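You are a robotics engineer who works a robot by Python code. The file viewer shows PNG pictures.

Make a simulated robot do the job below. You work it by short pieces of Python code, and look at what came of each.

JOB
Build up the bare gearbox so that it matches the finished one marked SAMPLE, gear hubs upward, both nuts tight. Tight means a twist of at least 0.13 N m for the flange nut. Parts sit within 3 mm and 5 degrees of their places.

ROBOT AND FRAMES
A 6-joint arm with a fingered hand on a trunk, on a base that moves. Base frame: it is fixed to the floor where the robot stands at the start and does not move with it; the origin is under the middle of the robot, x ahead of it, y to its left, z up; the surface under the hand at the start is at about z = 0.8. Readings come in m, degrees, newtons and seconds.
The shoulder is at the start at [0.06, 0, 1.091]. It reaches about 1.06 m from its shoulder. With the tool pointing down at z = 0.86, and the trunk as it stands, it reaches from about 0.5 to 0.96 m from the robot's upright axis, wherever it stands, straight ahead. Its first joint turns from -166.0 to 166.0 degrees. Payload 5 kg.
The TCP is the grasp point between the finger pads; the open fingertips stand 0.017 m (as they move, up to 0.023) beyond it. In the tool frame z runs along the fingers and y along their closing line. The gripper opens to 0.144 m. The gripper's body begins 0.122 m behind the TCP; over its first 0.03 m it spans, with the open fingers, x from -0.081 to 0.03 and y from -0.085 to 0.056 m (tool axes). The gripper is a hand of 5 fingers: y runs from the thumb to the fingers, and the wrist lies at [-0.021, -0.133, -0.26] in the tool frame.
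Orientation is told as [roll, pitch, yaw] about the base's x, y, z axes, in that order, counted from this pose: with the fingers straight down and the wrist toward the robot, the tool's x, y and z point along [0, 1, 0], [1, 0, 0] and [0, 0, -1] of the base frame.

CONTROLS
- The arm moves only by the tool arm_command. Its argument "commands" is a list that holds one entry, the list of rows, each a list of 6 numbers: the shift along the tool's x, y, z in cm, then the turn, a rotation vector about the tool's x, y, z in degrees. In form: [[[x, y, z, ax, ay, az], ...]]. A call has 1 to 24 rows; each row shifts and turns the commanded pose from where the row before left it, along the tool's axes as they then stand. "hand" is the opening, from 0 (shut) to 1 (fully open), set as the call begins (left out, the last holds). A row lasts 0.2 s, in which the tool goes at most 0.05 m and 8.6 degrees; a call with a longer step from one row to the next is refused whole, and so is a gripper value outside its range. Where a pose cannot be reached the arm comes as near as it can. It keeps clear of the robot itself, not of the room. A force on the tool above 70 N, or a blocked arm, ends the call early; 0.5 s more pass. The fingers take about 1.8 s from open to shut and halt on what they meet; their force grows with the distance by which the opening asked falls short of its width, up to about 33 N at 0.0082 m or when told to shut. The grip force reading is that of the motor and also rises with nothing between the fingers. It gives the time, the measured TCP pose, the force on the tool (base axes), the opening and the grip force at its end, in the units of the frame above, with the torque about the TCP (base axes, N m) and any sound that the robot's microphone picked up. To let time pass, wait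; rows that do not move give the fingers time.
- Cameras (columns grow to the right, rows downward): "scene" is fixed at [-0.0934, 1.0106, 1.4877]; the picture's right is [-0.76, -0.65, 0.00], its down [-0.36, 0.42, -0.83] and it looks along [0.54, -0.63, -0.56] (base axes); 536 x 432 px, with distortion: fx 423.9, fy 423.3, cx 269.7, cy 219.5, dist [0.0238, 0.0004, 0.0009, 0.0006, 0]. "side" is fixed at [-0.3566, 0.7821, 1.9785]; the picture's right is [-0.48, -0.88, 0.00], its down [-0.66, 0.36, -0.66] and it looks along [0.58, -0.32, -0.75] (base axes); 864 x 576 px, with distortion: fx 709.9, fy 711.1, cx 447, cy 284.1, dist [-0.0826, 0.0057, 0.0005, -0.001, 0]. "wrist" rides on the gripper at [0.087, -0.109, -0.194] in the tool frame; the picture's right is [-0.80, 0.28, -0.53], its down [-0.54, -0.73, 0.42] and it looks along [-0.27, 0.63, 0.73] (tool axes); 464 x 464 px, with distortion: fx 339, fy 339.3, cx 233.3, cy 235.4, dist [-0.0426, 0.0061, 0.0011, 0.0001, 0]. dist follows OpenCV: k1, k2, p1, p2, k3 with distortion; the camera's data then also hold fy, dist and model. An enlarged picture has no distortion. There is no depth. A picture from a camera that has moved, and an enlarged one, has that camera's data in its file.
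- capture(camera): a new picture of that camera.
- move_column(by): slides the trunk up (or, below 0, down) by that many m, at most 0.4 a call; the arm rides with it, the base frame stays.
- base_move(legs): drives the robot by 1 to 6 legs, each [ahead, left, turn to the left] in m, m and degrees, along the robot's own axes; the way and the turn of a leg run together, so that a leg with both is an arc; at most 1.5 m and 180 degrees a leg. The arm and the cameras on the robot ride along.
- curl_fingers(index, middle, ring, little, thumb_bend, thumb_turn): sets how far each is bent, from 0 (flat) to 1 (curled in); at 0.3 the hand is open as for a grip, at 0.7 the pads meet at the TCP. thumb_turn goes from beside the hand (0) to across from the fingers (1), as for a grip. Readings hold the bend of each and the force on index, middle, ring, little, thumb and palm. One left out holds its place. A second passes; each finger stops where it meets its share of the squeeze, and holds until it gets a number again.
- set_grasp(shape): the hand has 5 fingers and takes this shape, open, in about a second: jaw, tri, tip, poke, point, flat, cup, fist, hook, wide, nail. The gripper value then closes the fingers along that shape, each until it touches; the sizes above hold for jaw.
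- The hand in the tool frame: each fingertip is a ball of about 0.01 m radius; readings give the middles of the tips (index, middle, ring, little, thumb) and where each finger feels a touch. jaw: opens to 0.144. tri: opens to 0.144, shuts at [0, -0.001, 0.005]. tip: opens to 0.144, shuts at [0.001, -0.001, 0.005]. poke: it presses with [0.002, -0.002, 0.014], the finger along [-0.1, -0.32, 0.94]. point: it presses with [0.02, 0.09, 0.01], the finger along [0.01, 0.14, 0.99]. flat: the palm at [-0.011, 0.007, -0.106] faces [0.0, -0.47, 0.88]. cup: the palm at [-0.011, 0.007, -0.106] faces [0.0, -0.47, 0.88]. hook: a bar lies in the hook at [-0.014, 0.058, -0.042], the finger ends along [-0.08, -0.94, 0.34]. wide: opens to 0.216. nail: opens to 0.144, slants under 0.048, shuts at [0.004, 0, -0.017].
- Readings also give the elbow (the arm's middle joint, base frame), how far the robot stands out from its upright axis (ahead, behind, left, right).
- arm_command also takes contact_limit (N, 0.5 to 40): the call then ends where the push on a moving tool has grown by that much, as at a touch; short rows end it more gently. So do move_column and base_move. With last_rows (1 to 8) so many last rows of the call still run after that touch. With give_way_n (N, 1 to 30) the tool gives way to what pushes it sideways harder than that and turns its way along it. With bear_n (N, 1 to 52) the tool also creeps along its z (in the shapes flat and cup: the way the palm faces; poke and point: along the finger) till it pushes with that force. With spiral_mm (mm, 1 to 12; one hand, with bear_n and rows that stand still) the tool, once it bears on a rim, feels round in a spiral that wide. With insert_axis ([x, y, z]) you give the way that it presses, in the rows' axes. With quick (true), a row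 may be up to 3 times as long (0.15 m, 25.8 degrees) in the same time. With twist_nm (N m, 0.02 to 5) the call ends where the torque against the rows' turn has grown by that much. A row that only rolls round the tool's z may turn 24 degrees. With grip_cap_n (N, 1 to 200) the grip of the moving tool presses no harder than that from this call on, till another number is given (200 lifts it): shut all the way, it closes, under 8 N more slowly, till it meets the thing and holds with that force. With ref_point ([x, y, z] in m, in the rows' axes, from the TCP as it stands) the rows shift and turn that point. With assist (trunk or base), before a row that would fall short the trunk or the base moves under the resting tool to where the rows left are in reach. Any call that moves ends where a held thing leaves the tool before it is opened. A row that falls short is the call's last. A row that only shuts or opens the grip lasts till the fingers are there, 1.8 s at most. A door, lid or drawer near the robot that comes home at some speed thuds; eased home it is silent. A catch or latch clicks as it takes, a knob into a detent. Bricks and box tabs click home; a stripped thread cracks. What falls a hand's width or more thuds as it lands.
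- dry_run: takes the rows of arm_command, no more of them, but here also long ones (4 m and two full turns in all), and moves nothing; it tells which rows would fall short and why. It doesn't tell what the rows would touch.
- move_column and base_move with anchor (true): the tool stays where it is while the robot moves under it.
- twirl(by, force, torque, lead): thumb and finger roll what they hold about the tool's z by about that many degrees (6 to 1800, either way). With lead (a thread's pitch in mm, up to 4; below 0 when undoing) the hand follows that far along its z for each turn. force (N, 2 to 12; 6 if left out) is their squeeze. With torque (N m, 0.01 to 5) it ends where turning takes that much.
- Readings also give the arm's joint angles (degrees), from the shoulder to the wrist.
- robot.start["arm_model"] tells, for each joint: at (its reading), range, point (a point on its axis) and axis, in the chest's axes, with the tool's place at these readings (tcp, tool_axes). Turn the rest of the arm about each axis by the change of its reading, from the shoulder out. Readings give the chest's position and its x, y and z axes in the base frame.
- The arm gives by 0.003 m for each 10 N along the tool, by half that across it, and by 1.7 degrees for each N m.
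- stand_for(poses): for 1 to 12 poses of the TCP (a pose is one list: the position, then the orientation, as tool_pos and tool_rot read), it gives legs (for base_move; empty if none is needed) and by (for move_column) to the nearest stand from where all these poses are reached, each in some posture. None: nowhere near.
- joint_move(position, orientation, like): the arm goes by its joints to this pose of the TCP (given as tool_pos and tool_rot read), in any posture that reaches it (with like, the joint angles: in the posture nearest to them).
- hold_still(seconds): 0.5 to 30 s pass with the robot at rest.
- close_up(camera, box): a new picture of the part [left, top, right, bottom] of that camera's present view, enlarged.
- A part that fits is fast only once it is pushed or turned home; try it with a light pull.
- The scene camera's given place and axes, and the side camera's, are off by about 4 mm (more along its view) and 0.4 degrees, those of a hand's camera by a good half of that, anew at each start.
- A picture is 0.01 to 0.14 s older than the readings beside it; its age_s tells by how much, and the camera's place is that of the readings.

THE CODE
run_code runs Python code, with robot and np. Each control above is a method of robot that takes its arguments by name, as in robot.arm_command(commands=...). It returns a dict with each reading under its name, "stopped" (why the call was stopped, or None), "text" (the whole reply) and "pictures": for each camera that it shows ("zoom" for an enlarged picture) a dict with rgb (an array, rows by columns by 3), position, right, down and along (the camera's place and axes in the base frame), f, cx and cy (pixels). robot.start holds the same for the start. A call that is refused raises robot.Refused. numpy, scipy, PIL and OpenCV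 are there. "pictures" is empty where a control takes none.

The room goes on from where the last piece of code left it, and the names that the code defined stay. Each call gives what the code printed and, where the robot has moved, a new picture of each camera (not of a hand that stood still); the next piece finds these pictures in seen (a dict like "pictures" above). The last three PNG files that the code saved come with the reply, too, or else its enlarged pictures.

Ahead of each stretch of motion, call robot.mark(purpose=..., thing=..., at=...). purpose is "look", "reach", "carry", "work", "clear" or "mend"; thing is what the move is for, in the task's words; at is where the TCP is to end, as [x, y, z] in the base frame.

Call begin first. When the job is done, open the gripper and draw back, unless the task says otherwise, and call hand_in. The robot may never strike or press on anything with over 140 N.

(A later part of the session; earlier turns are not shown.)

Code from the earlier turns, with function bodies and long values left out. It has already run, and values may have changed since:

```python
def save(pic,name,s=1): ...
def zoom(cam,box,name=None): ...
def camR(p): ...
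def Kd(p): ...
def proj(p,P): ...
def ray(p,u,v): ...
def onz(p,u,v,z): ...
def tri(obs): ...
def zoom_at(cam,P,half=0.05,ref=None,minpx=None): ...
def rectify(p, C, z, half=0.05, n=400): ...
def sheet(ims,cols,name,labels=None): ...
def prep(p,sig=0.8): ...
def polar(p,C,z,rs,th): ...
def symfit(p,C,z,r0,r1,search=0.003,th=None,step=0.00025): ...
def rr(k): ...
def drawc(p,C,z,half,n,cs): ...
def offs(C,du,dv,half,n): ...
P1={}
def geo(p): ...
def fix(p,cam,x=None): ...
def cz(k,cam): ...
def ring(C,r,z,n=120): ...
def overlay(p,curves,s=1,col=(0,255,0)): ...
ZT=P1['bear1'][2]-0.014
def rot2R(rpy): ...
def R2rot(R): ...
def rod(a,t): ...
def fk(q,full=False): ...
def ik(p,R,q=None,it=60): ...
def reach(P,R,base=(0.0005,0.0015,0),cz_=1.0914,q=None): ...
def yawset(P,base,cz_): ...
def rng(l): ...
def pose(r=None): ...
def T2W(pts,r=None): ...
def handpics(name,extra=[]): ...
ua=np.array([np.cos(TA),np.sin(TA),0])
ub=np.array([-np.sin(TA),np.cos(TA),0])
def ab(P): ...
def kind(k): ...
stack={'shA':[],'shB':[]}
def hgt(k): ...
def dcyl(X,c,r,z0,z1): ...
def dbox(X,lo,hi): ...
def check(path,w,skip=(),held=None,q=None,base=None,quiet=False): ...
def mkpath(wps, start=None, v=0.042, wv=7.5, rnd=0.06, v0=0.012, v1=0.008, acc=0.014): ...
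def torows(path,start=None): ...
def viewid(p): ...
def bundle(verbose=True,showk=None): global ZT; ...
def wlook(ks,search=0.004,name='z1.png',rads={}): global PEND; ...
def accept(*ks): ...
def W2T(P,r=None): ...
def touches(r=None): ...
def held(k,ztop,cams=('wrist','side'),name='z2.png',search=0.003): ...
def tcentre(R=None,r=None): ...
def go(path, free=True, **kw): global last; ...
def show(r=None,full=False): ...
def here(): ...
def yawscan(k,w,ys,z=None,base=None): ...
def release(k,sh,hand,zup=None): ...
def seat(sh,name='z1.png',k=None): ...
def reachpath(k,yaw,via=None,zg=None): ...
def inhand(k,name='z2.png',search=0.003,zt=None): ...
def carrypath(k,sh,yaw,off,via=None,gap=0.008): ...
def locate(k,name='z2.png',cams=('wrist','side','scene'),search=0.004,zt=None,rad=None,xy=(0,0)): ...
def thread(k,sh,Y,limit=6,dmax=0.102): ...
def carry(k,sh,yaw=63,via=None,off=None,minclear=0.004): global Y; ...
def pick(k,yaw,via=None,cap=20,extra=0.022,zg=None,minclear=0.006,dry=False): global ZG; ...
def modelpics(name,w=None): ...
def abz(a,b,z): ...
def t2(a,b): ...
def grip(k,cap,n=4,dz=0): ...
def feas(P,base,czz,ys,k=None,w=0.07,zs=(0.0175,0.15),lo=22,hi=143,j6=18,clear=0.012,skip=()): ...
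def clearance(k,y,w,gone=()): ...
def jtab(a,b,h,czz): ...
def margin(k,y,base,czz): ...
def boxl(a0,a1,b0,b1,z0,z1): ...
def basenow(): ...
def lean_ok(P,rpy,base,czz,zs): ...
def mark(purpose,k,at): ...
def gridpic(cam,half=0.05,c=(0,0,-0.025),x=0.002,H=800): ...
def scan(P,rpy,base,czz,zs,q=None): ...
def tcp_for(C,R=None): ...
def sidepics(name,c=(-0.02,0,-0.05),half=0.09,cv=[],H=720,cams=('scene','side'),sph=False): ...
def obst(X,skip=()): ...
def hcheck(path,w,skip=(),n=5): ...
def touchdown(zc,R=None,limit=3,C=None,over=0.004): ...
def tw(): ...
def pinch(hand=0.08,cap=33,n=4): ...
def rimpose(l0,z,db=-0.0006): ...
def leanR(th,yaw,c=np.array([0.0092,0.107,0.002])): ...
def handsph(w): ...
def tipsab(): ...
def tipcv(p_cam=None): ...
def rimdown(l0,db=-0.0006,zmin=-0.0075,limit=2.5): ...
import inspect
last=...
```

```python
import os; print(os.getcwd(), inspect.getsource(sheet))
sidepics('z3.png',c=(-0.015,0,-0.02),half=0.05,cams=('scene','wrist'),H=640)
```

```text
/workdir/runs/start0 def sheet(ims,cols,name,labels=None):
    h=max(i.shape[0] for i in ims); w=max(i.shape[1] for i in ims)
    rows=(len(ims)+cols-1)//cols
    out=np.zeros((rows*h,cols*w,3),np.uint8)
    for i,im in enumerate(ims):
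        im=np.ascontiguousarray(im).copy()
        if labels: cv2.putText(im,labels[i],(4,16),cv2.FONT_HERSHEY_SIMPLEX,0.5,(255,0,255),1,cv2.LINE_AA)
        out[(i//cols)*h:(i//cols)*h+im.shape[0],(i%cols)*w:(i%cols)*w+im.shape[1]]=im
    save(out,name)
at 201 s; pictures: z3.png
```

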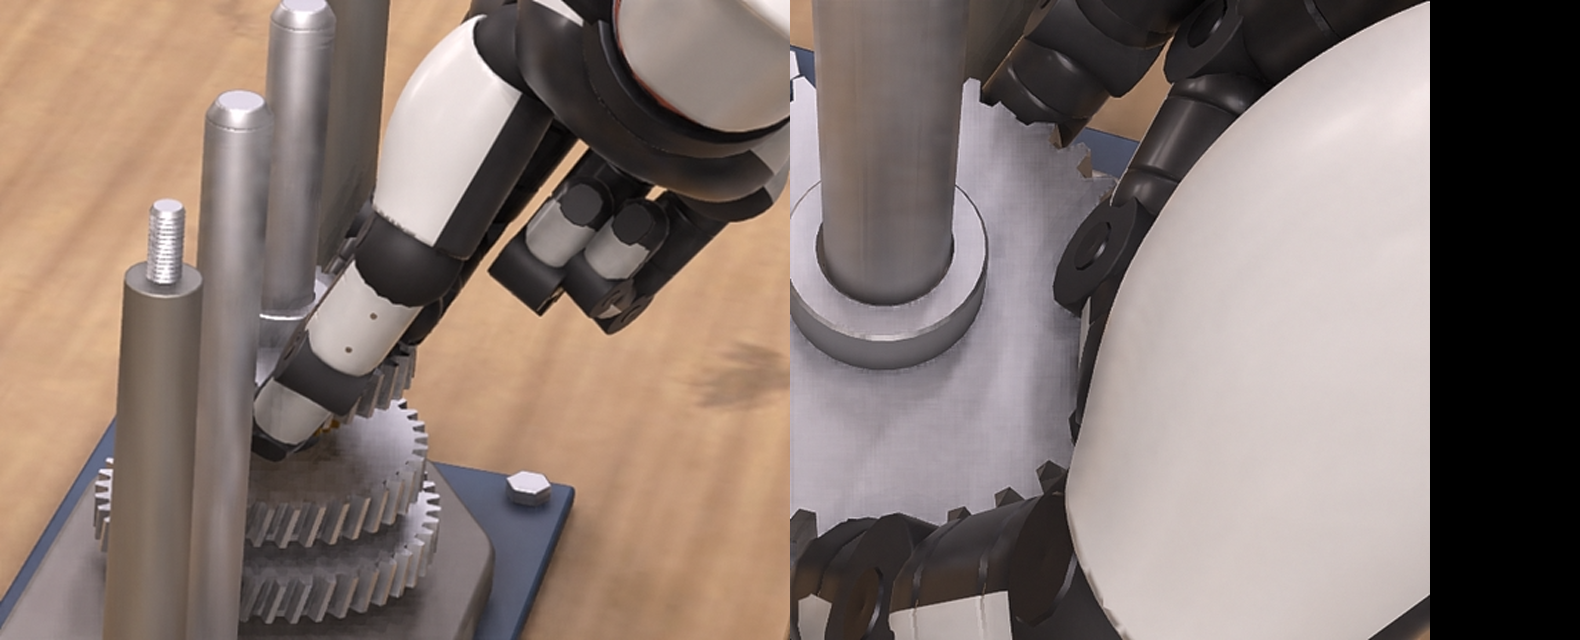

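```python
last=robot.curl_fingers(middle=0.828); show(full=True); tipsab(); print(last['bend'], tw())
```

```text
t 202.3 pos [0.479, 0.1009, 0.9152] rot [29.8, 0.0, -69.3] F [-5.2, 7.1, 1.5] M [0.0, 0.01, 0.08] w 0.0787 grip 20.9 ff [17.1, 0.0, 0.0, 0.0, 24.9, 0.0]
  tips [[-0.0008, 0.0484, 0.0064], [-0.0129, -0.0172, -0.0315], [-0.0019, -0.0456, 0.0033]]
  >> mean force: [-2.26, 2.89, 1.24]
  >> touch: [[0.0001, 0.0411, 0.006], -, -, -, [0.0002, -0.0374, 0.0051]]
   index l,b,z-face mm 10.4 -47.2 -8.9
   middle l,b,z-face mm 39.8 18.4 18.0
   thumb l,b,z-face mm 13.0 46.8 -6.7
[0.48, 0.82, 1.0, 1.0, 0.53, 1.0] [[0.4964, 0.0635, 0.91], None, None, None, [0.4683, 0.1368, 0.9109]]
at 202 s; pictures: scene, wrist, side
```

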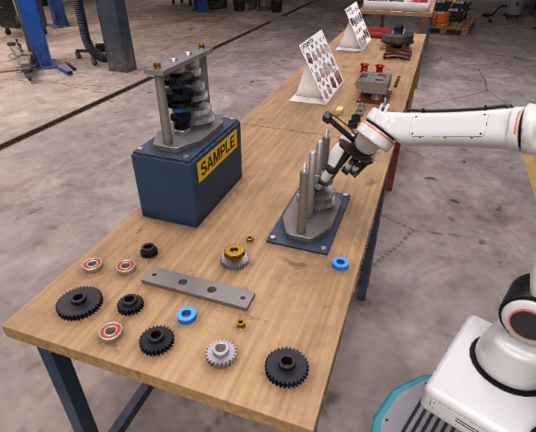

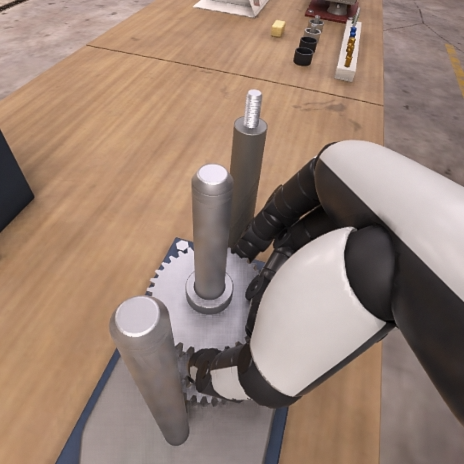

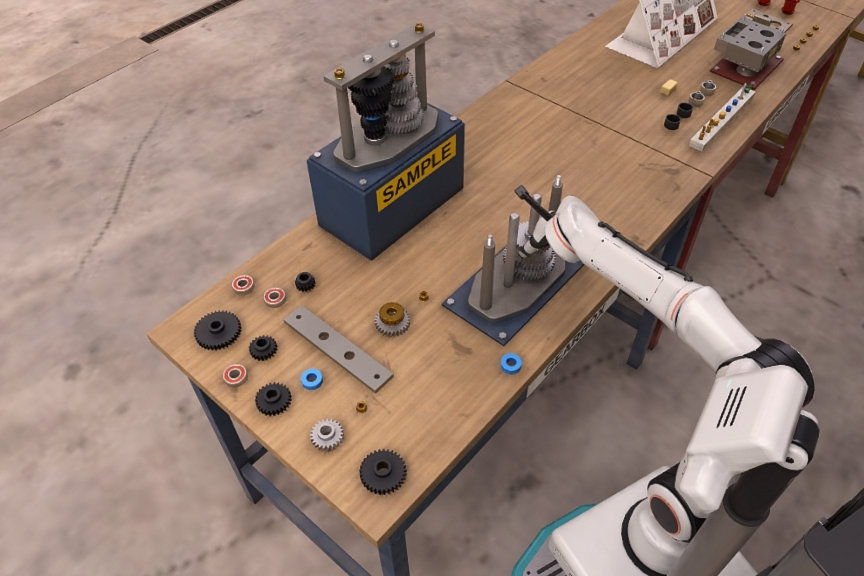

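```python
last=robot.hold_still(seconds=0.5); show(full=True); tipsab(); print(last['bend'], tw())
sidepics('z2.png',c=(-0.015,0,-0.02),half=0.05,cams=('scene','wrist'),H=640)
```

```text
t 202.8 pos [0.4789, 0.1013, 0.9152] rot [30.0, 0.0, -69.3] F [-5.6, 6.5, 0.5] M [0.05, 0.02, 0.04] w 0.0787 grip 21.1 ff [16.7, 1.0, 0.0, 0.0, 24.9, 0.0]
  tips [[-0.0008, 0.0484, 0.0064], [-0.0129, -0.0172, -0.0315], [-0.0019, -0.0456, 0.0033]]
  >> mean force: [-4.86, 6.66, 0.94]
  >> touch: [[-0.0002, 0.0416, 0.0063], [-0.02, 0.0072, -0.014], -, -, [0.0, -0.0379, 0.0048]]
   index l,b,z-face mm 10.3 -46.8 -8.8
   middle l,b,z-face mm 39.8 18.8 17.9
   thumb l,b,z-face mm 13.0 47.2 -6.7
[0.48, 0.82, 1.0, 1.0, 0.53, 1.0] [[0.4964, 0.0634, 0.9096], [0.4587, 0.086, 0.9173], None, None, [0.4677, 0.1376, 0.911]]
at 203 s; pictures: scene, wrist, side, z2.png
```

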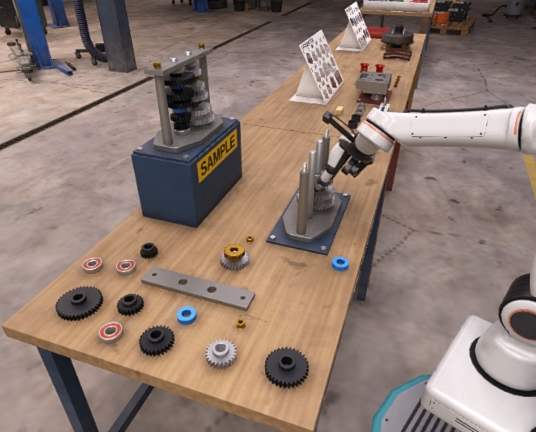

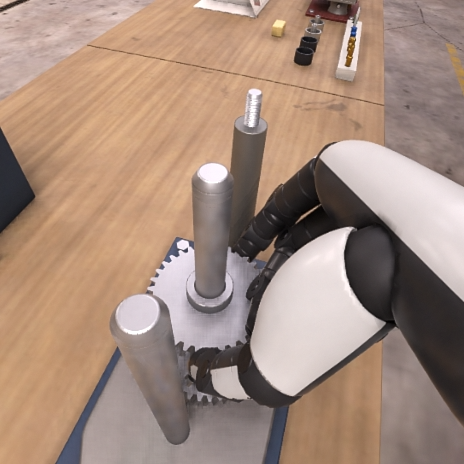

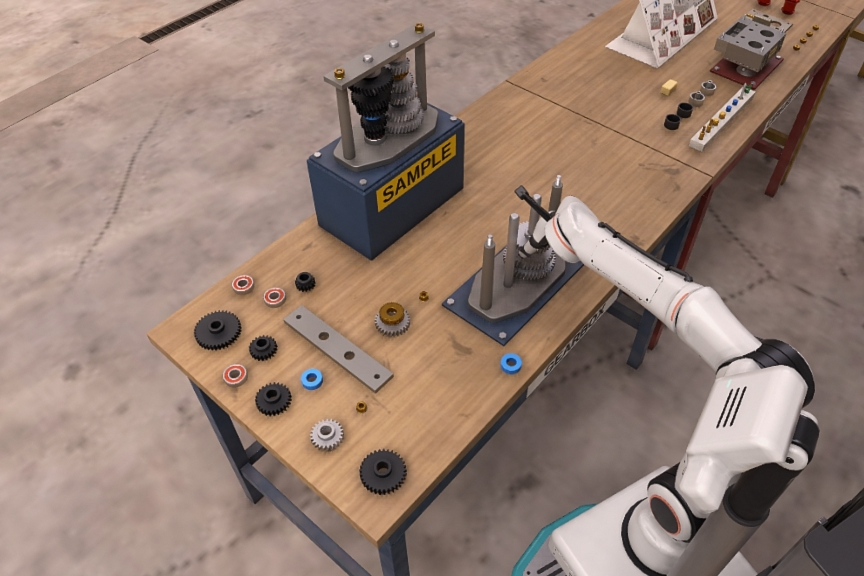

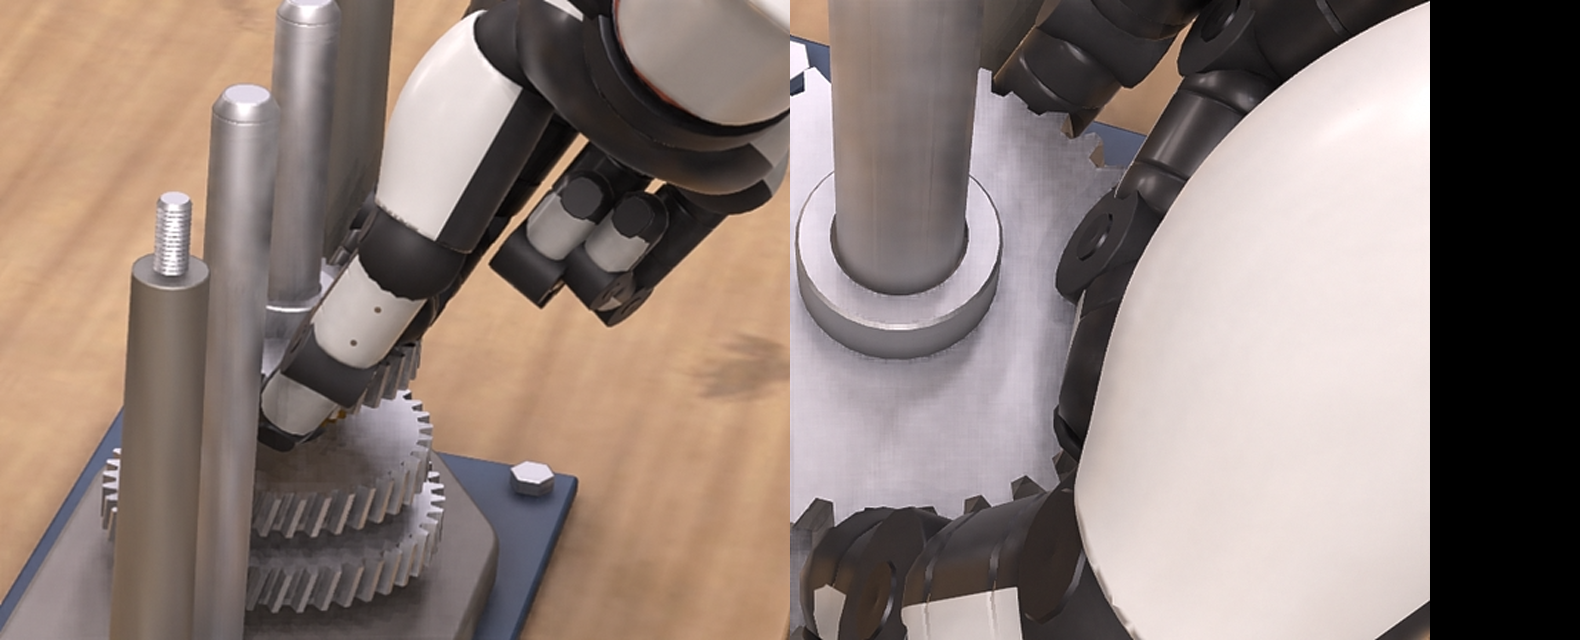

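```python
p,R=here(); print(p, R2rot(R))
p1=p+0.0048*ub-0.0008*ua
mark('carry','S3',p1+[0,0,0.013])
go([(p+(p1-p)*0.6,R),(p1+[0,0,0.002],R),(p1+[0,0,0.005],R),(p1+[0,0,0.009],R),(p1+[0,0,0.013],R)],free=False); show(full=True); tipsab(); print(last['bend'], tw())
sidepics('z2.png',c=(-0.015,0,-0.02),half=0.05,cams=('scene','wrist'),H=640)
```

```text
[0.47969802 0.09839287 0.91536276] [ 2.99999566e+01 -5.34883739e-02 -6.95069767e+01]
t 204.3 pos [0.4771, 0.1036, 0.9278] rot [29.9, 0.1, -69.4] F [-1.6, 3.4, -8.6] M [-0.03, 0.04, -0.01] w 0.0787 grip 18.9 ff [17.3, 0.0, 0.1, 0.0, 20.2, 0.0]
  >> touch: [[-0.0001, 0.0442, 0.0058], -, -, -, [-0.0008, -0.0351, 0.0048]]
  miss mm [-0.2  1.  -0.6]
t 204.3 pos [0.4771, 0.1036, 0.9278] rot [29.9, 0.1, -69.4] F [-1.6, 3.4, -8.6] M [-0.03, 0.04, -0.01] w 0.0787 grip 18.9 ff [17.3, 0.0, 0.1, 0.0, 20.2, 0.0]
  tips [[-0.0012, 0.0514, 0.0062], [-0.0135, -0.0185, -0.0314], [-0.0029, -0.0432, 0.0049]]
  >> touch: [[-0.0001, 0.0442, 0.0058], -, -, -, [-0.0008, -0.0351, 0.0048]]
   index l,b,z-face mm 11.7 -47.0 3.6
   middle l,b,z-face mm 41.1 22.9 30.2
   thumb l,b,z-face mm 13.8 47.6 4.1
[0.47, 0.83, 1.0, 1.0, 0.55, 1.0] [[0.4953, 0.0632, 0.9226], None, None, None, [0.4663, 0.1371, 0.9233]]
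at 204 s; pictures: scene, wrist, side, z2.png
```

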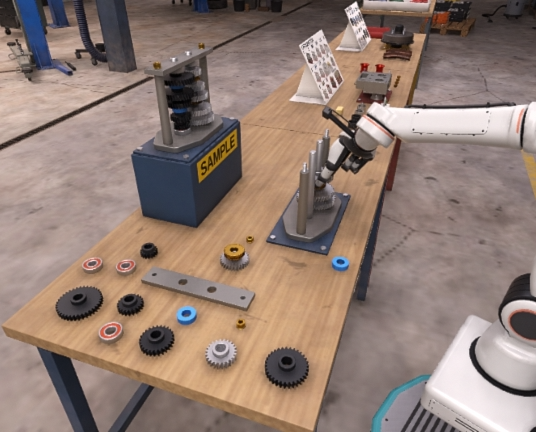

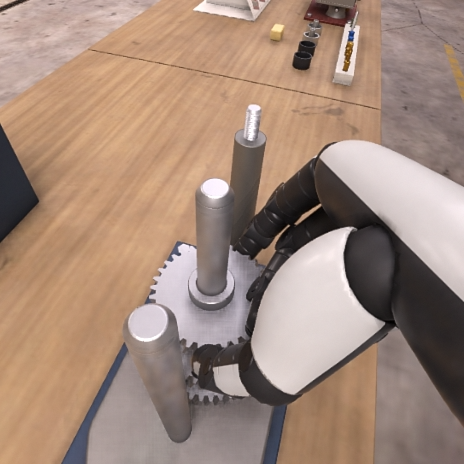

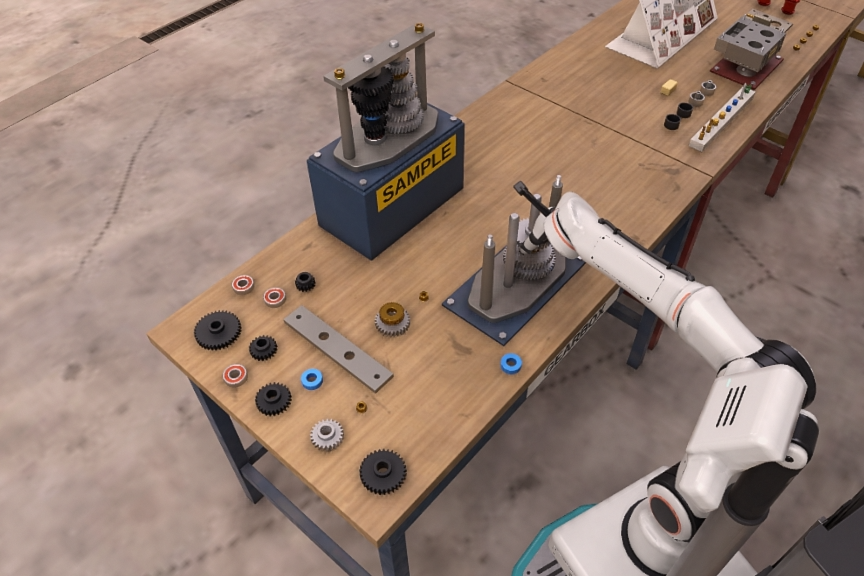

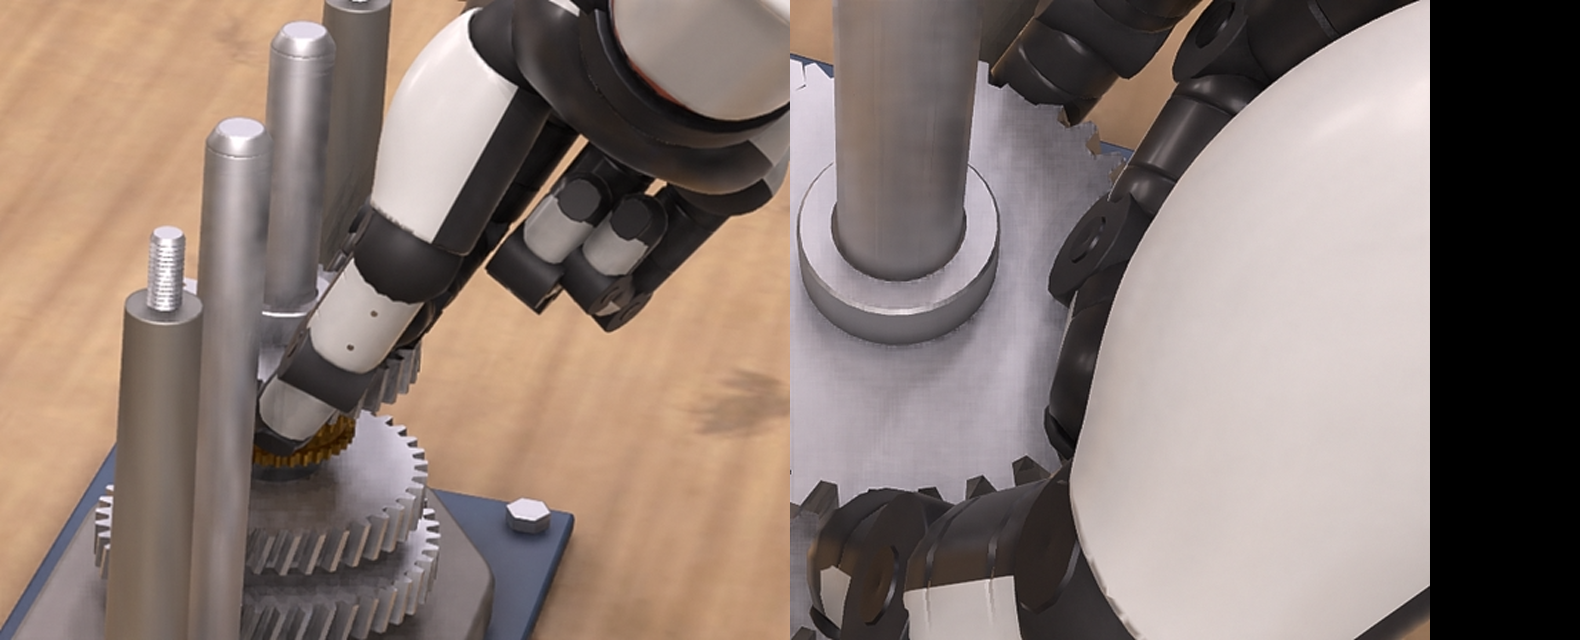

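```python
base,czz=basenow(); q0=np.array(last['joint angles'])
def parkpose(a,b,yaw,l0,zc,db=0):
    R=rot2R([30,0,yaw]); u=rod(np.array([0,0,1.]),np.radians(yaw+69.4))@ua
    return tcp_for(abz(a,b,zc)-l0*u,R),R
for (a,b) in [(0.66,-0.30),(0.66,-0.36),(0.5,-0.30),(0.5,-0.44),(0.375,-0.37),(0.38,-0.28),(0.66,-0.16),(0.68,0.0)]:
    print(a,b)
    for yaw in (-70,-55,-40,-25):
        P,R=parkpose(a,b,yaw,0.012,ZT+0.014)
        pth=[(P+[0,0,z],R) for z in (0.25,0.15,0.07,0.0)]
        e,near,q=check(pth,0.083,skip=('table','on_S3'),quiet=True)
        print('   ',yaw,'err %.3f'%e,q.round(0),near[:2])
```

```text
0.66 -0.3
    -70 err 0.610 [  57.  102.    0.    2. -112.  162.   11.] [('gbase', (-0.093, 3, 41)), ('postR', (-0.0597, 1, 42))]
    -55 err 0.617 [ 62. 103.   0.   2. -96. 163.   5.] [('gbase', (-0.0664, 3, 41)), ('boltNR', (-0.0603, 2, 41))]
    -40 err 0.669 [ 66. 105.   0.   2. -80. 163.  -0.] [('gbase', (-0.0397, 2, 41)), ('boltNR', (-0.0262, 2, 41))]
    -25 err 0.628 [ 70. 108.   0.   2. -68. 164. -10.] [('gbase', (0.0041, 3, 41)), ('boltNR', (0.0171, 3, 41))]
0.66 -0.36
    -70 err 0.632 [  61.  103.    0.    2. -110.  163.   11.] [('gbase', (-0.0709, 3, 41)), ('boltNR', (-0.0553, 2, 41))]
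    -55 err 0.047 [ 65.  49.   0.  56. -14.  23.  85.] [('postR', (0.0403, 3, 43)), ('shB', (0.096, 3, 42))]
    -40 err 0.645 [ 71. 105.   0.   2. -80. 164.  -7.] [('gbase', (0.0094, 3, 41)), ('boltNR', (0.0229, 3, 41))]
    -25 err 0.084 [72. 77.  0.  7.  3. 59. 34.] [('postR', (0.1118, 3, 42)), ('gbase', (0.1242, 3, 11))]
0.5 -0.3
    -70 err 0.000 [ 66.  19.   0. 101. -38.   9. 125.] [('postR', (0.0203, 3, 32)), ('gbase', (0.0363, 3, 11))]
    -55 err 0.000 [72. 21.  0. 99.  5.  7. 71.] [('gbase', (0.0427, 3, 11)), ('postR', (0.0472, 3, 32))]
    -40 err 0.000 [77. 26.  0. 92. 26. 19. 32.] [('gbase', (0.0511, 3, 10)), ('boltNR', (0.0613, 3, 11))]
    -25 err 0.000 [80. 33.  0. 81. 29. 35. 11.] [('gbase', (0.0616, 3, 10)), ('boltNR', (0.0719, 3, 11))]
0.5 -0.44
    -70 err 0.000 [ 76.  36.   0.  77. -19.  14.  97.] [('postR', (0.145, 3, 32)), ('gbase', (0.1696, 3, 11))]
    -55 err 0.017 [80. 40.  0. 71.  8. 19. 57.] [('postR', (0.1648, 3, 32)), ('gbase', (0.1771, 3, 11))]
    -40 err 0.620 [ 84. 108.   0.   2. -66. 163.  -6.] [('gbase', (0.1436, 3, 41)), ('boltNR', (0.1571, 3, 41))]
    -25 err 0.131 [86. 87.  0.  2.  1. 81. 19.] [('gbase', (0.1851, 3, 40)), ('boltNR', (0.1944, 3, 40))]
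0.375 -0.37
    -70 err 0.000 [ 82.  16.   0. 106.  -4.   3.  85.] [('gbase', (0.1145, 3, 11)), ('boltNR', (0.1263, 3, 11))]
    -55 err 0.000 [ 88.  20.   0. 101.  27.  13.  37.] [('gbase', (0.1269, 3, 10)), ('boltNR', (0.1398, 3, 10))]
    -40 err 0.000 [91. 26.  0. 92. 32. 30. 12.] [('gbase', (0.1391, 3, 10)), ('boltNR', (0.1523, 3, 10))]
    -25 err 0.000 [93. 34.  0. 80. 28. 47. -4.] [('gbase', (0.1527, 3, 10)), ('boltNR', (0.1659, 3, 10))]
0.38 -0.28
    -70 err 0.000 [ 75.   5.   0. 119. -22.   1. 107.] [('gbase', (0.0411, 3, 10)), ('boltNR', (0.0543, 3, 10))]
    -55 err 0.000 [ 82.   8.   0. 116.  26.   7.  44.] [('gbase', (0.0545, 3, 10)), ('boltNR', (0.0676, 3, 10))]
    -40 err 0.000 [ 87.  14.   0. 109.  36.  23.  13.] [('gbase', (0.0682, 3, 10)), ('boltNR', (0.0814, 3, 10))]
    -25 err 0.000 [90. 21.  0. 99. 33. 39. -4.] [('gbase', (0.0813, 3, 10)), ('boltNR', (0.0947, 3, 10))]
0.66 -0.16
    -70 err 0.000 [ 45.  29.   0.  88. -59.  26. 148.] [('shA', (-0.0448, 3, 44)), ('shB', (-0.0401, 3, 47))]
    -55 err 0.000 [ 50.  28.   0.  90. -37.  12. 122.] [('shB', (-0.0539, 3, 46)), ('postR', (-0.0233, 3, 47))]
    -40 err 0.000 [56. 30.  0. 87. -1. 10. 76.] [('postR', (-0.0659, 3, 47)), ('shB', (-0.0059, 3, 46))]
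    -25 err 0.000 [60. 35.  0. 79. 20. 21. 38.] [('postR', (-0.0354, 3, 47)), ('gbase', (0.0207, 3, 11))]
0.68 0.0
    -70 err 0.000 [ 29.  26.   0.  92. -69.  38. 161.] [('postL', (-0.0218, 3, 46)), ('on_S2', (0.0073, 3, 21))]
    -55 err 0.000 [ 34.  22.   0.  97. -58.  20. 148.] [('postL', (-0.0597, 3, 46)), ('shA', (-0.0078, 3, 47))]
    -40 err 0.000 [ 40.  22.   0.  98. -31.   8. 115.] [('shA', (-0.0458, 3, 47)), ('postL', (-0.0191, 3, 46))]
    -25 err 0.000 [46. 24.  0. 94. 10.  9. 63.] [('shA', (-0.0459, 3, 46)), ('shB', (-0.0189, 3, 47))]
at 204 s; pictures: none, as the robot has not moved
```

```python
ST2=((-0.0738,0.3063,0.0),1.0004)
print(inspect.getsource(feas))
for a in (0.39,0.45,0.51,0.57):
    for b in (-0.26,-0.32,-0.38,-0.44,-0.50):
        ok=[]
        for yaw in (-110,-100,-90,-80,-70,-60,-50,-40,-30,-20):
            P,R=parkpose(a,b,yaw,0.012,ZT+0.014)
            q=np.array([50,20,0,100,-50 if yaw<-55 else 10,25,110 if yaw<-55 else 40.]); good=True; j6=99; el=999
            for z in (0.25,0.15,0.07,0.0):
                q,e,s=reach(P+[0,0,z],R,base,czz,q); good&=e<1e-3; j6=min(j6,q[5]); el=min(el,q[3])
            if good and j6>14 and el>45:
                e,near,_=check([(P+[0,0,z],R) for z in (0.25,0.15,0.07,0.0)],0.12,skip=('table','on_S3','on_S2','on_S1'),quiet=True,q=q)
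                if near[0][1][0]>0.015: ok.append(yaw)
        print(a,b,'park yaws',ok,'| repick',feas(abz(a,b,ZT),ST2[0],ST2[1],range(-40,130,10),w=0.13))
```

```text
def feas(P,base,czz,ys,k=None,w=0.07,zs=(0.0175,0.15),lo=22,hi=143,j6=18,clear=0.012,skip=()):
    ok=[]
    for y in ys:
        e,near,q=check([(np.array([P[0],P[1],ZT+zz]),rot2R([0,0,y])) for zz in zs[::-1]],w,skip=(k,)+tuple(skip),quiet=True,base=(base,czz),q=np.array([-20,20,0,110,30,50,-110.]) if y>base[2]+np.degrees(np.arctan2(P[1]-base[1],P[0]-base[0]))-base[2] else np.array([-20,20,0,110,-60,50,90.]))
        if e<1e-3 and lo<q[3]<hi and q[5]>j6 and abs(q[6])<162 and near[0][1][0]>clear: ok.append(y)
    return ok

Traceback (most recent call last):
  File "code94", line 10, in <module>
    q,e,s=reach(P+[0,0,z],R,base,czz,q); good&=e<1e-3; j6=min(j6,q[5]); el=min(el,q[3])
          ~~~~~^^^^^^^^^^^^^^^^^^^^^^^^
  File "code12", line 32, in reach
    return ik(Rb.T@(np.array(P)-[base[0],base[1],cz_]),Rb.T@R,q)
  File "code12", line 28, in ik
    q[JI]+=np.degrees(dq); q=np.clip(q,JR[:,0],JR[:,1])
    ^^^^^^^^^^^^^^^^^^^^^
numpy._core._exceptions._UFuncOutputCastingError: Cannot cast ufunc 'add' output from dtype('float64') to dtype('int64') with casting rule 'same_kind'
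at 204 s; pictures: none, as the robot has not moved
```

```python
for a in (0.39,0.45,0.51,0.57):
    for b in (-0.26,-0.32,-0.38,-0.44,-0.50):
        ok=[]
        for yaw in (-110,-100,-90,-80,-70,-60,-50,-40,-30,-20):
            P,R=parkpose(a,b,yaw,0.012,ZT+0.014)
            q=np.array([50,20,0,100,-50 if yaw<-55 else 10,25,110 if yaw<-55 else 40],float); good=True; j6=99; el=999
            for z in (0.25,0.15,0.07,0.0):
                q,e,s=reach(P+[0,0,z],R,base,czz,q); good&=e<1e-3; j6=min(j6,q[5]); el=min(el,q[3])
            if good and j6>14 and el>45:
                e,near,_=check([(P+[0,0,z],R) for z in (0.0,0.07,0.15,0.25)],0.12,skip=('table','on_S3','on_S2','on_S1'),quiet=True,q=q)
                if near[0][1][0]>0.015: ok.append(yaw)
        print(a,b,'park yaws',ok,'| repick',feas(abz(a,b,ZT),ST2[0],ST2[1],[float(y) for y in range(-40,130,10)],w=0.13,skip=('table',)))
```

```text
0.39 -0.26 park yaws [-40, -30, -20] | repick [-10.0, 0.0, 10.0, 20.0, 30.0, 40.0]
0.39 -0.32 park yaws [-110, -100, -90, -40, -30] | repick [-10.0, 0.0, 10.0, 20.0, 30.0, 40.0, 50.0]
0.39 -0.38 park yaws [-110, -100, -90, -50, -40] | repick [-10.0, 0.0, 10.0, 20.0, 30.0]
0.39 -0.44 park yaws [-110, -100, -90, -60] | repick [-10.0, 0.0]
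0.39 -0.5 park yaws [] | repick [-40.0]
0.45 -0.26 park yaws [-20] | repick [0.0, 10.0, 20.0, 30.0, 40.0]
0.45 -0.32 park yaws [-100, -90, -40, -30] | repick [-10.0, 0.0, 10.0, 20.0, 30.0, 40.0, 50.0]
0.45 -0.38 park yaws [-110, -100, -90, -50] | repick [-10.0, 0.0, 10.0, 20.0]
0.45 -0.44 park yaws [] | repick [-10.0, 0.0]
0.45 -0.5 park yaws [] | repick [-40.0]
0.51 -0.26 park yaws [] | repick [0.0, 10.0, 20.0, 30.0, 40.0]
0.51 -0.32 park yaws [-80, -40] | repick [-10.0, 0.0, 10.0, 20.0, 30.0, 40.0]
0.51 -0.38 park yaws [-90, -80] | repick [-10.0, 0.0, 10.0]
0.51 -0.44 park yaws [] | repick [-40.0, -30.0]
0.51 -0.5 park yaws [] | repick []
0.57 -0.26 park yaws [] | repick [30.0, 40.0, 50.0]
0.57 -0.32 park yaws [-70] | repick [10.0, 20.0, 30.0]
0.57 -0.38 park yaws [] | repick [-40.0, -30.0, -10.0, 0.0]
0.57 -0.44 park yaws [] | repick [-40.0]
0.57 -0.5 park yaws [] | repick []
at 204 s; pictures: none, as the robot has not moved
```

```python
p,R=here(); p1=p+0.003*ub
path=[(np.r_[(p+(p1-p)*f)[:2],z],R) for f,z in ((0.6,0.936),(1,0.95),(1,0.968),(1,0.986),(1,1.003),(1,1.014),(1,1.02))]
print(robot.dry_run(commands=[torows(path,here())])['text'][:300])
hcheck(path,0.083,skip=('on_S3',))
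mark('carry','S3',path[-1][0]); go(path,free=False); show(full=True); tipsab(); print(last['bend'], tw())
sidepics('z2.png',c=(-0.015,0,-0.02),half=0.07,cams=('scene','wrist'),H=640)
```

```text
every row is in reach
fingertips at the last pose, as now bent (base frame): [[0.496, 0.059, 1.014], [0.444, 0.113, 1.041], [0.401, 0.084, 1.082], [0.383, 0.08, 1.08], [0.46, 0.146, 1.015]]
[('shA', (-0.0008, 4, 11)), ('postR', (0.0055, 0, 1)), ('on_brass2', (0.0244, 0, 0)), ('shB', (0.0255, 1, 0)), ('on_S2', (0.0416, 0, 0))]
t 206.0 pos [0.477, 0.1072, 1.0191] rot [29.9, 0.2, -69.5] F [-0.1, 1.0, -6.6] M [0.02, 0.01, 0.03] w 0.0786 grip 20.1 ff [18.7, 2.4, 0.0, 0.0, 19.5, 0.0]
  >> touch: [[-0.0008, 0.0471, 0.0061], [-0.0216, 0.0079, -0.0128], -, -, [-0.001, -0.0326, 0.0056]]
  miss mm [ 0.8  1.8 -0.9]
t 206.0 pos [0.477, 0.1072, 1.0191] rot [29.9, 0.2, -69.5] F [-0.1, 1.0, -6.6] M [0.02, 0.01, 0.03] w 0.0786 grip 20.1 ff [18.7, 2.4, 0.0, 0.0, 19.5, 0.0]
  tips [[-0.0021, 0.0531, 0.0046], [-0.0135, -0.0162, -0.0288], [-0.0017, -0.0394, 0.004]]
  >> touch: [[-0.0008, 0.0471, 0.0061], [-0.0216, 0.0079, -0.0128], -, -, [-0.001, -0.0326, 0.0056]]
   index l,b,z-face mm 12.2 -45.2 95.8
   middle l,b,z-face mm 38.6 24.0 119.3
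   thumb l,b,z-face mm 12.0 47.2 96.8
[0.45, 0.82, 1.0, 1.0, 0.54, 1.0] [[0.4957, 0.0639, 1.0132], [0.4563, 0.091, 1.0194], None, None, [0.4674, 0.1384, 1.0139]]
at 206 s; pictures: scene, wrist, side, z2.png
```

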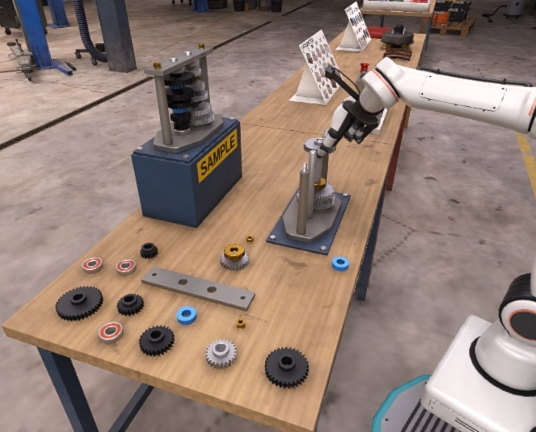

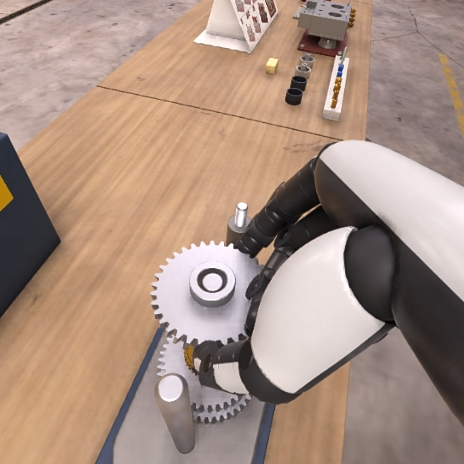

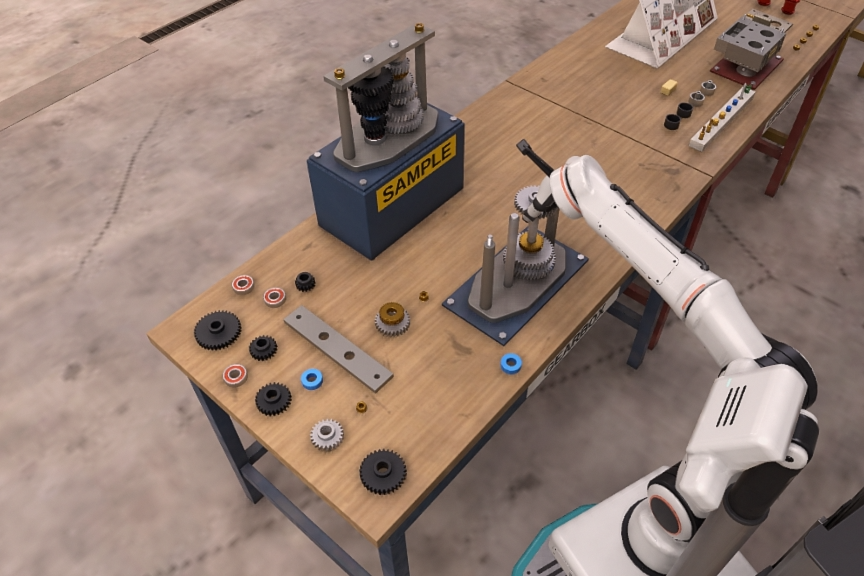

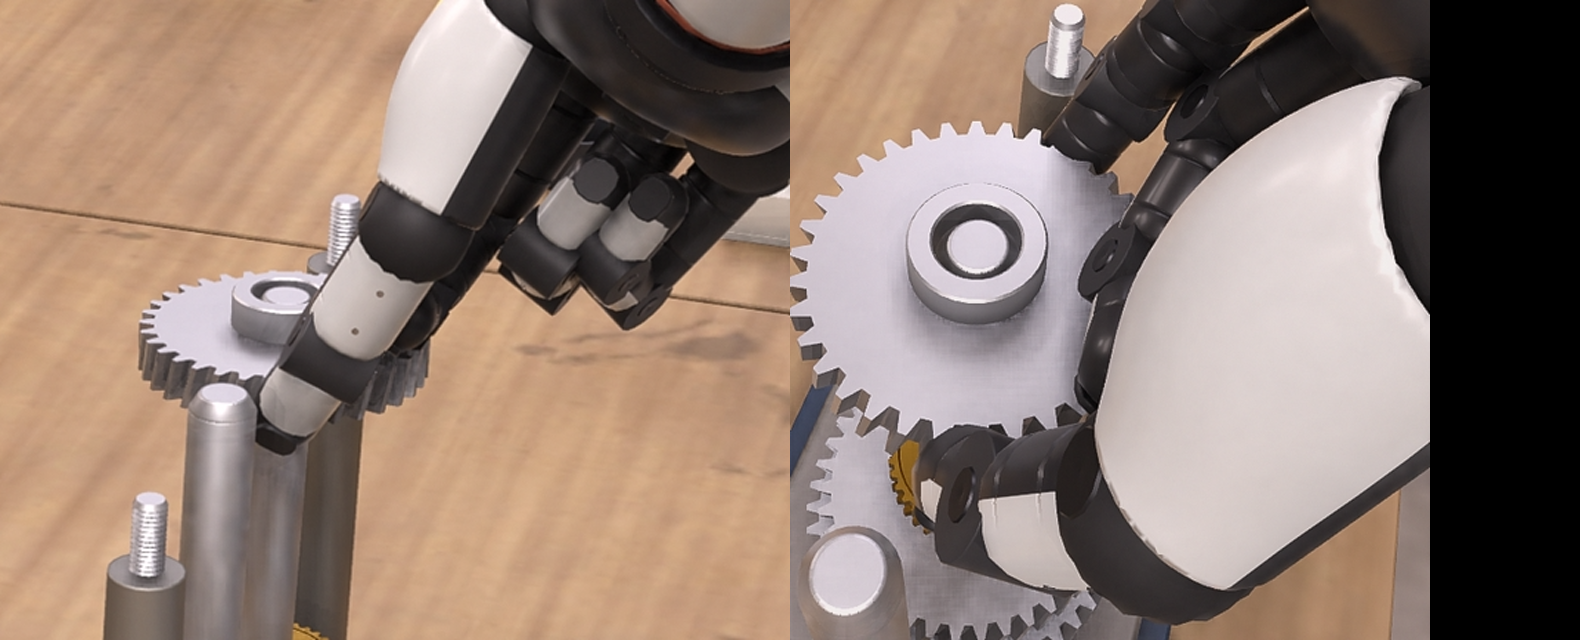

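```python
def parkpath(Ct,a,b,yaw,hover=0.03,zc=1.07,mid=None):
    # Ct: centre of the part's underside in the tool frame
    p,R=here(); Rp=rot2R([30,0,yaw]); e=abz(a,b,ZT)-Rp@Ct
    y0=R2rot(R)[2]
    wps=[([p[0],p[1],zc+0.012],[30,0,y0])]+(mid or [])+[([e[0],e[1],zc-0.03],[30,0,yaw]),([e[0],e[1],e[2]+hover],[30,0,yaw])]
    return mkpath(wps,start=here(),v=0.03,wv=6,rnd=[0.02]+[0.06]*(len(wps)-2),v0=0.006,v1=0.006,acc=0.007),e,Rp
Ct=W2T(np.r_[P1['shB'][:2],1.0058]); print(Ct)
path,e,Rp=parkpath(Ct,0.52,-0.37,-85)
check(path,0.083,skip=('on_S3','table','shA'))
for (p_,R_) in path: 
    c=p_+R_@Ct; print(np.round(ab(c),3),round(c[2],3),end=' | ')
print(); print(robot.dry_run(commands=[torows(path[:24],here())])['text'][:400]); print(robot.dry_run(commands=[torows(path[::2]+[(e+[0,0,0.004],Rp)],here())])['text'][:400])
```

```text
[0.00430459 0.00785803 0.01778578]
rows 22 ik err 0.0000 max dq [3. 4. 0. 5. 1. 4. 4.] q end [ 64.  29.   0.  85. -53.  26. 139.] 
  nearest [('postR', (0.0144, 0, 1)), ('shB', (0.0255, 0, 0)), ('postL', (0.072, 0, 11)), ('gbase', (0.1002, 21, 11))]
[ 0.496 -0.077] 1.012 | [ 0.496 -0.077] 1.025 | [ 0.496 -0.077] 1.044 | [ 0.496 -0.086] 1.065 | [ 0.499 -0.115] 1.063 | [ 0.501 -0.143] 1.059 | [ 0.503 -0.172] 1.055 | [ 0.506 -0.2  ] 1.051 | [ 0.508 -0.229] 1.047 | [ 0.511 -0.257] 1.043 | [ 0.513 -0.285] 1.039 | [ 0.515 -0.314] 1.035 | [ 0.518 -0.341] 1.025 | [ 0.519 -0.361] 1.006 | [ 0.52  -0.369] 0.979 | [ 0.52 -0.37] 0.95 | [ 0.52 -0.37] 0.921 | [ 0.52 -0.37] 0.893 | [ 0.52 -0.37] 0.867 | [ 0.52 -0.37] 0.848 | [ 0.52 -0.37] 0.836 | [ 0.52 -0.37] 0.83 | 
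every row is in reach
fingertips at the last pose, as now bent (base frame): [[0.608, -0.209, 0.837], [0.576, -0.142, 0.861], [0.525, -0.157, 0.905], [0.507, -0.156, 0.903], [0.6, -0.116, 0.838]]
every row is in reach
fingertips at the last pose, as now bent (base frame): [[0.609, -0.209, 0.811], [0.576, -0.142, 0.835], [0.525, -0.157, 0.879], [0.507, -0.156, 0.877], [0.6, -0.116, 0.812]]
at 206 s; pictures: scene, wrist, side
```

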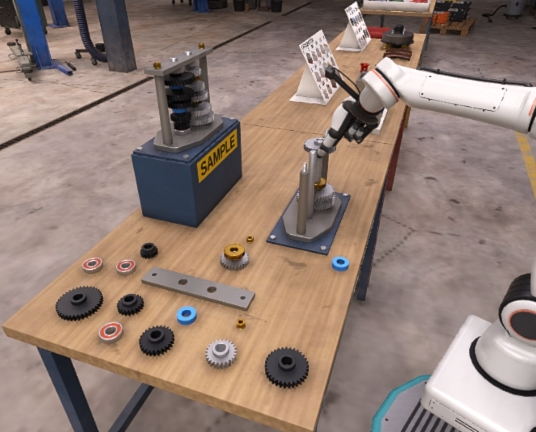

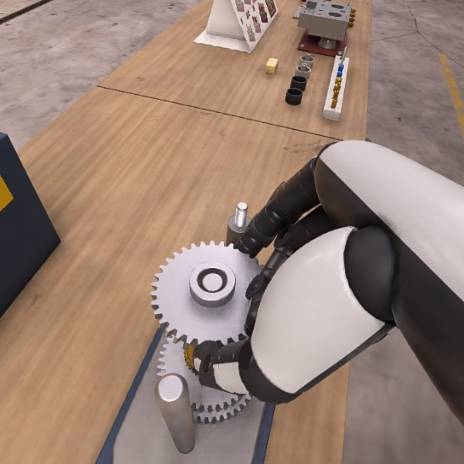

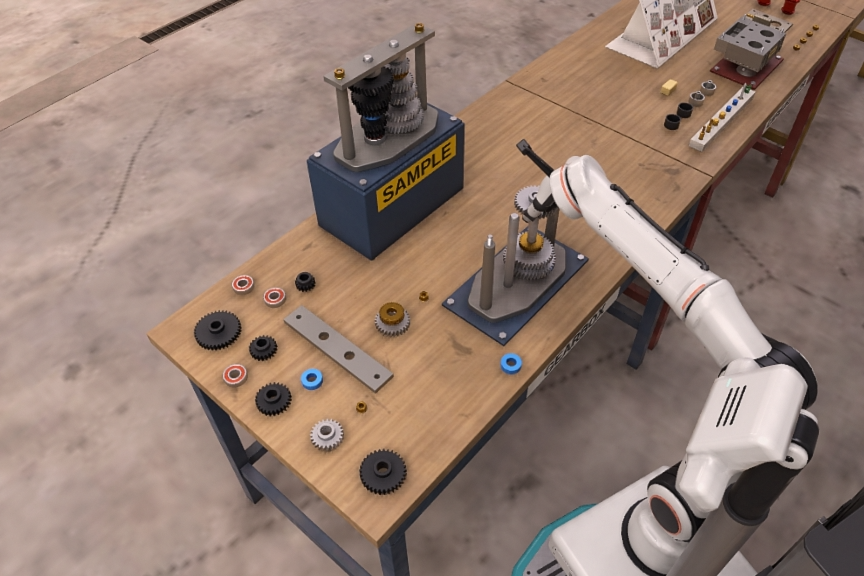

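```python
path,e,Rp=parkpath(Ct,0.52,-0.37,-85,hover=0.022,zc=1.078)
check(path,0.083,skip=('on_S3','table','shA'))
mark('carry','S3',e); go(path); show(full=True); print(last['bend'],tw()); stack['shB'].remove('S3')
sidepics('z2.png',c=(-0.005,0,-0.01),half=0.08,cams=('scene','wrist'),H=640)
```

```text
rows 22 ik err 0.0000 max dq [3. 4. 0. 5. 1. 5. 4.] q end [ 64.  29.   0.  86. -54.  25. 141.] 
  nearest [('postR', (0.0144, 0, 1)), ('shB', (0.0255, 0, 0)), ('postL', (0.0721, 0, 11)), ('gbase', (0.0967, 21, 11))]
t 211.5 pos [0.6035, -0.1551, 0.8342] rot [29.8, 0.0, -85.0] F [-0.2, -0.2, -5.6] M [0.05, 0.09, 0.03] w 0.0785 grip 19.9 ff [18.8, 2.5, 0.1, 0.0, 18.6, 0.0]
  >> touch: [[-0.0016, 0.0471, 0.0058], [-0.0216, 0.0081, -0.014], -, -, [-0.0013, -0.0324, 0.005]]
  miss mm [-0.2  1.6 -1.2]
t 211.5 pos [0.6035, -0.1551, 0.8342] rot [29.8, 0.0, -85.0] F [-0.2, -0.2, -5.6] M [0.05, 0.09, 0.03] w 0.0785 grip 19.9 ff [18.8, 2.5, 0.1, 0.0, 18.6, 0.0]
  tips [[-0.0018, 0.0538, 0.0043], [-0.0135, -0.0162, -0.0288], [-0.0017, -0.0394, 0.004]]
  >> touch: [[-0.0016, 0.0471, 0.0058], [-0.0216, 0.0081, -0.014], -, -, [-0.0013, -0.0324, 0.005]]
[0.45, 0.82, 1.0, 1.0, 0.54, 1.0] [[0.6091, -0.2019, 0.8284], [0.5786, -0.1654, 0.8356], None, None, [0.602, -0.1227, 0.8292]]
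at 212 s; pictures: scene, wrist, side, z2.png
```

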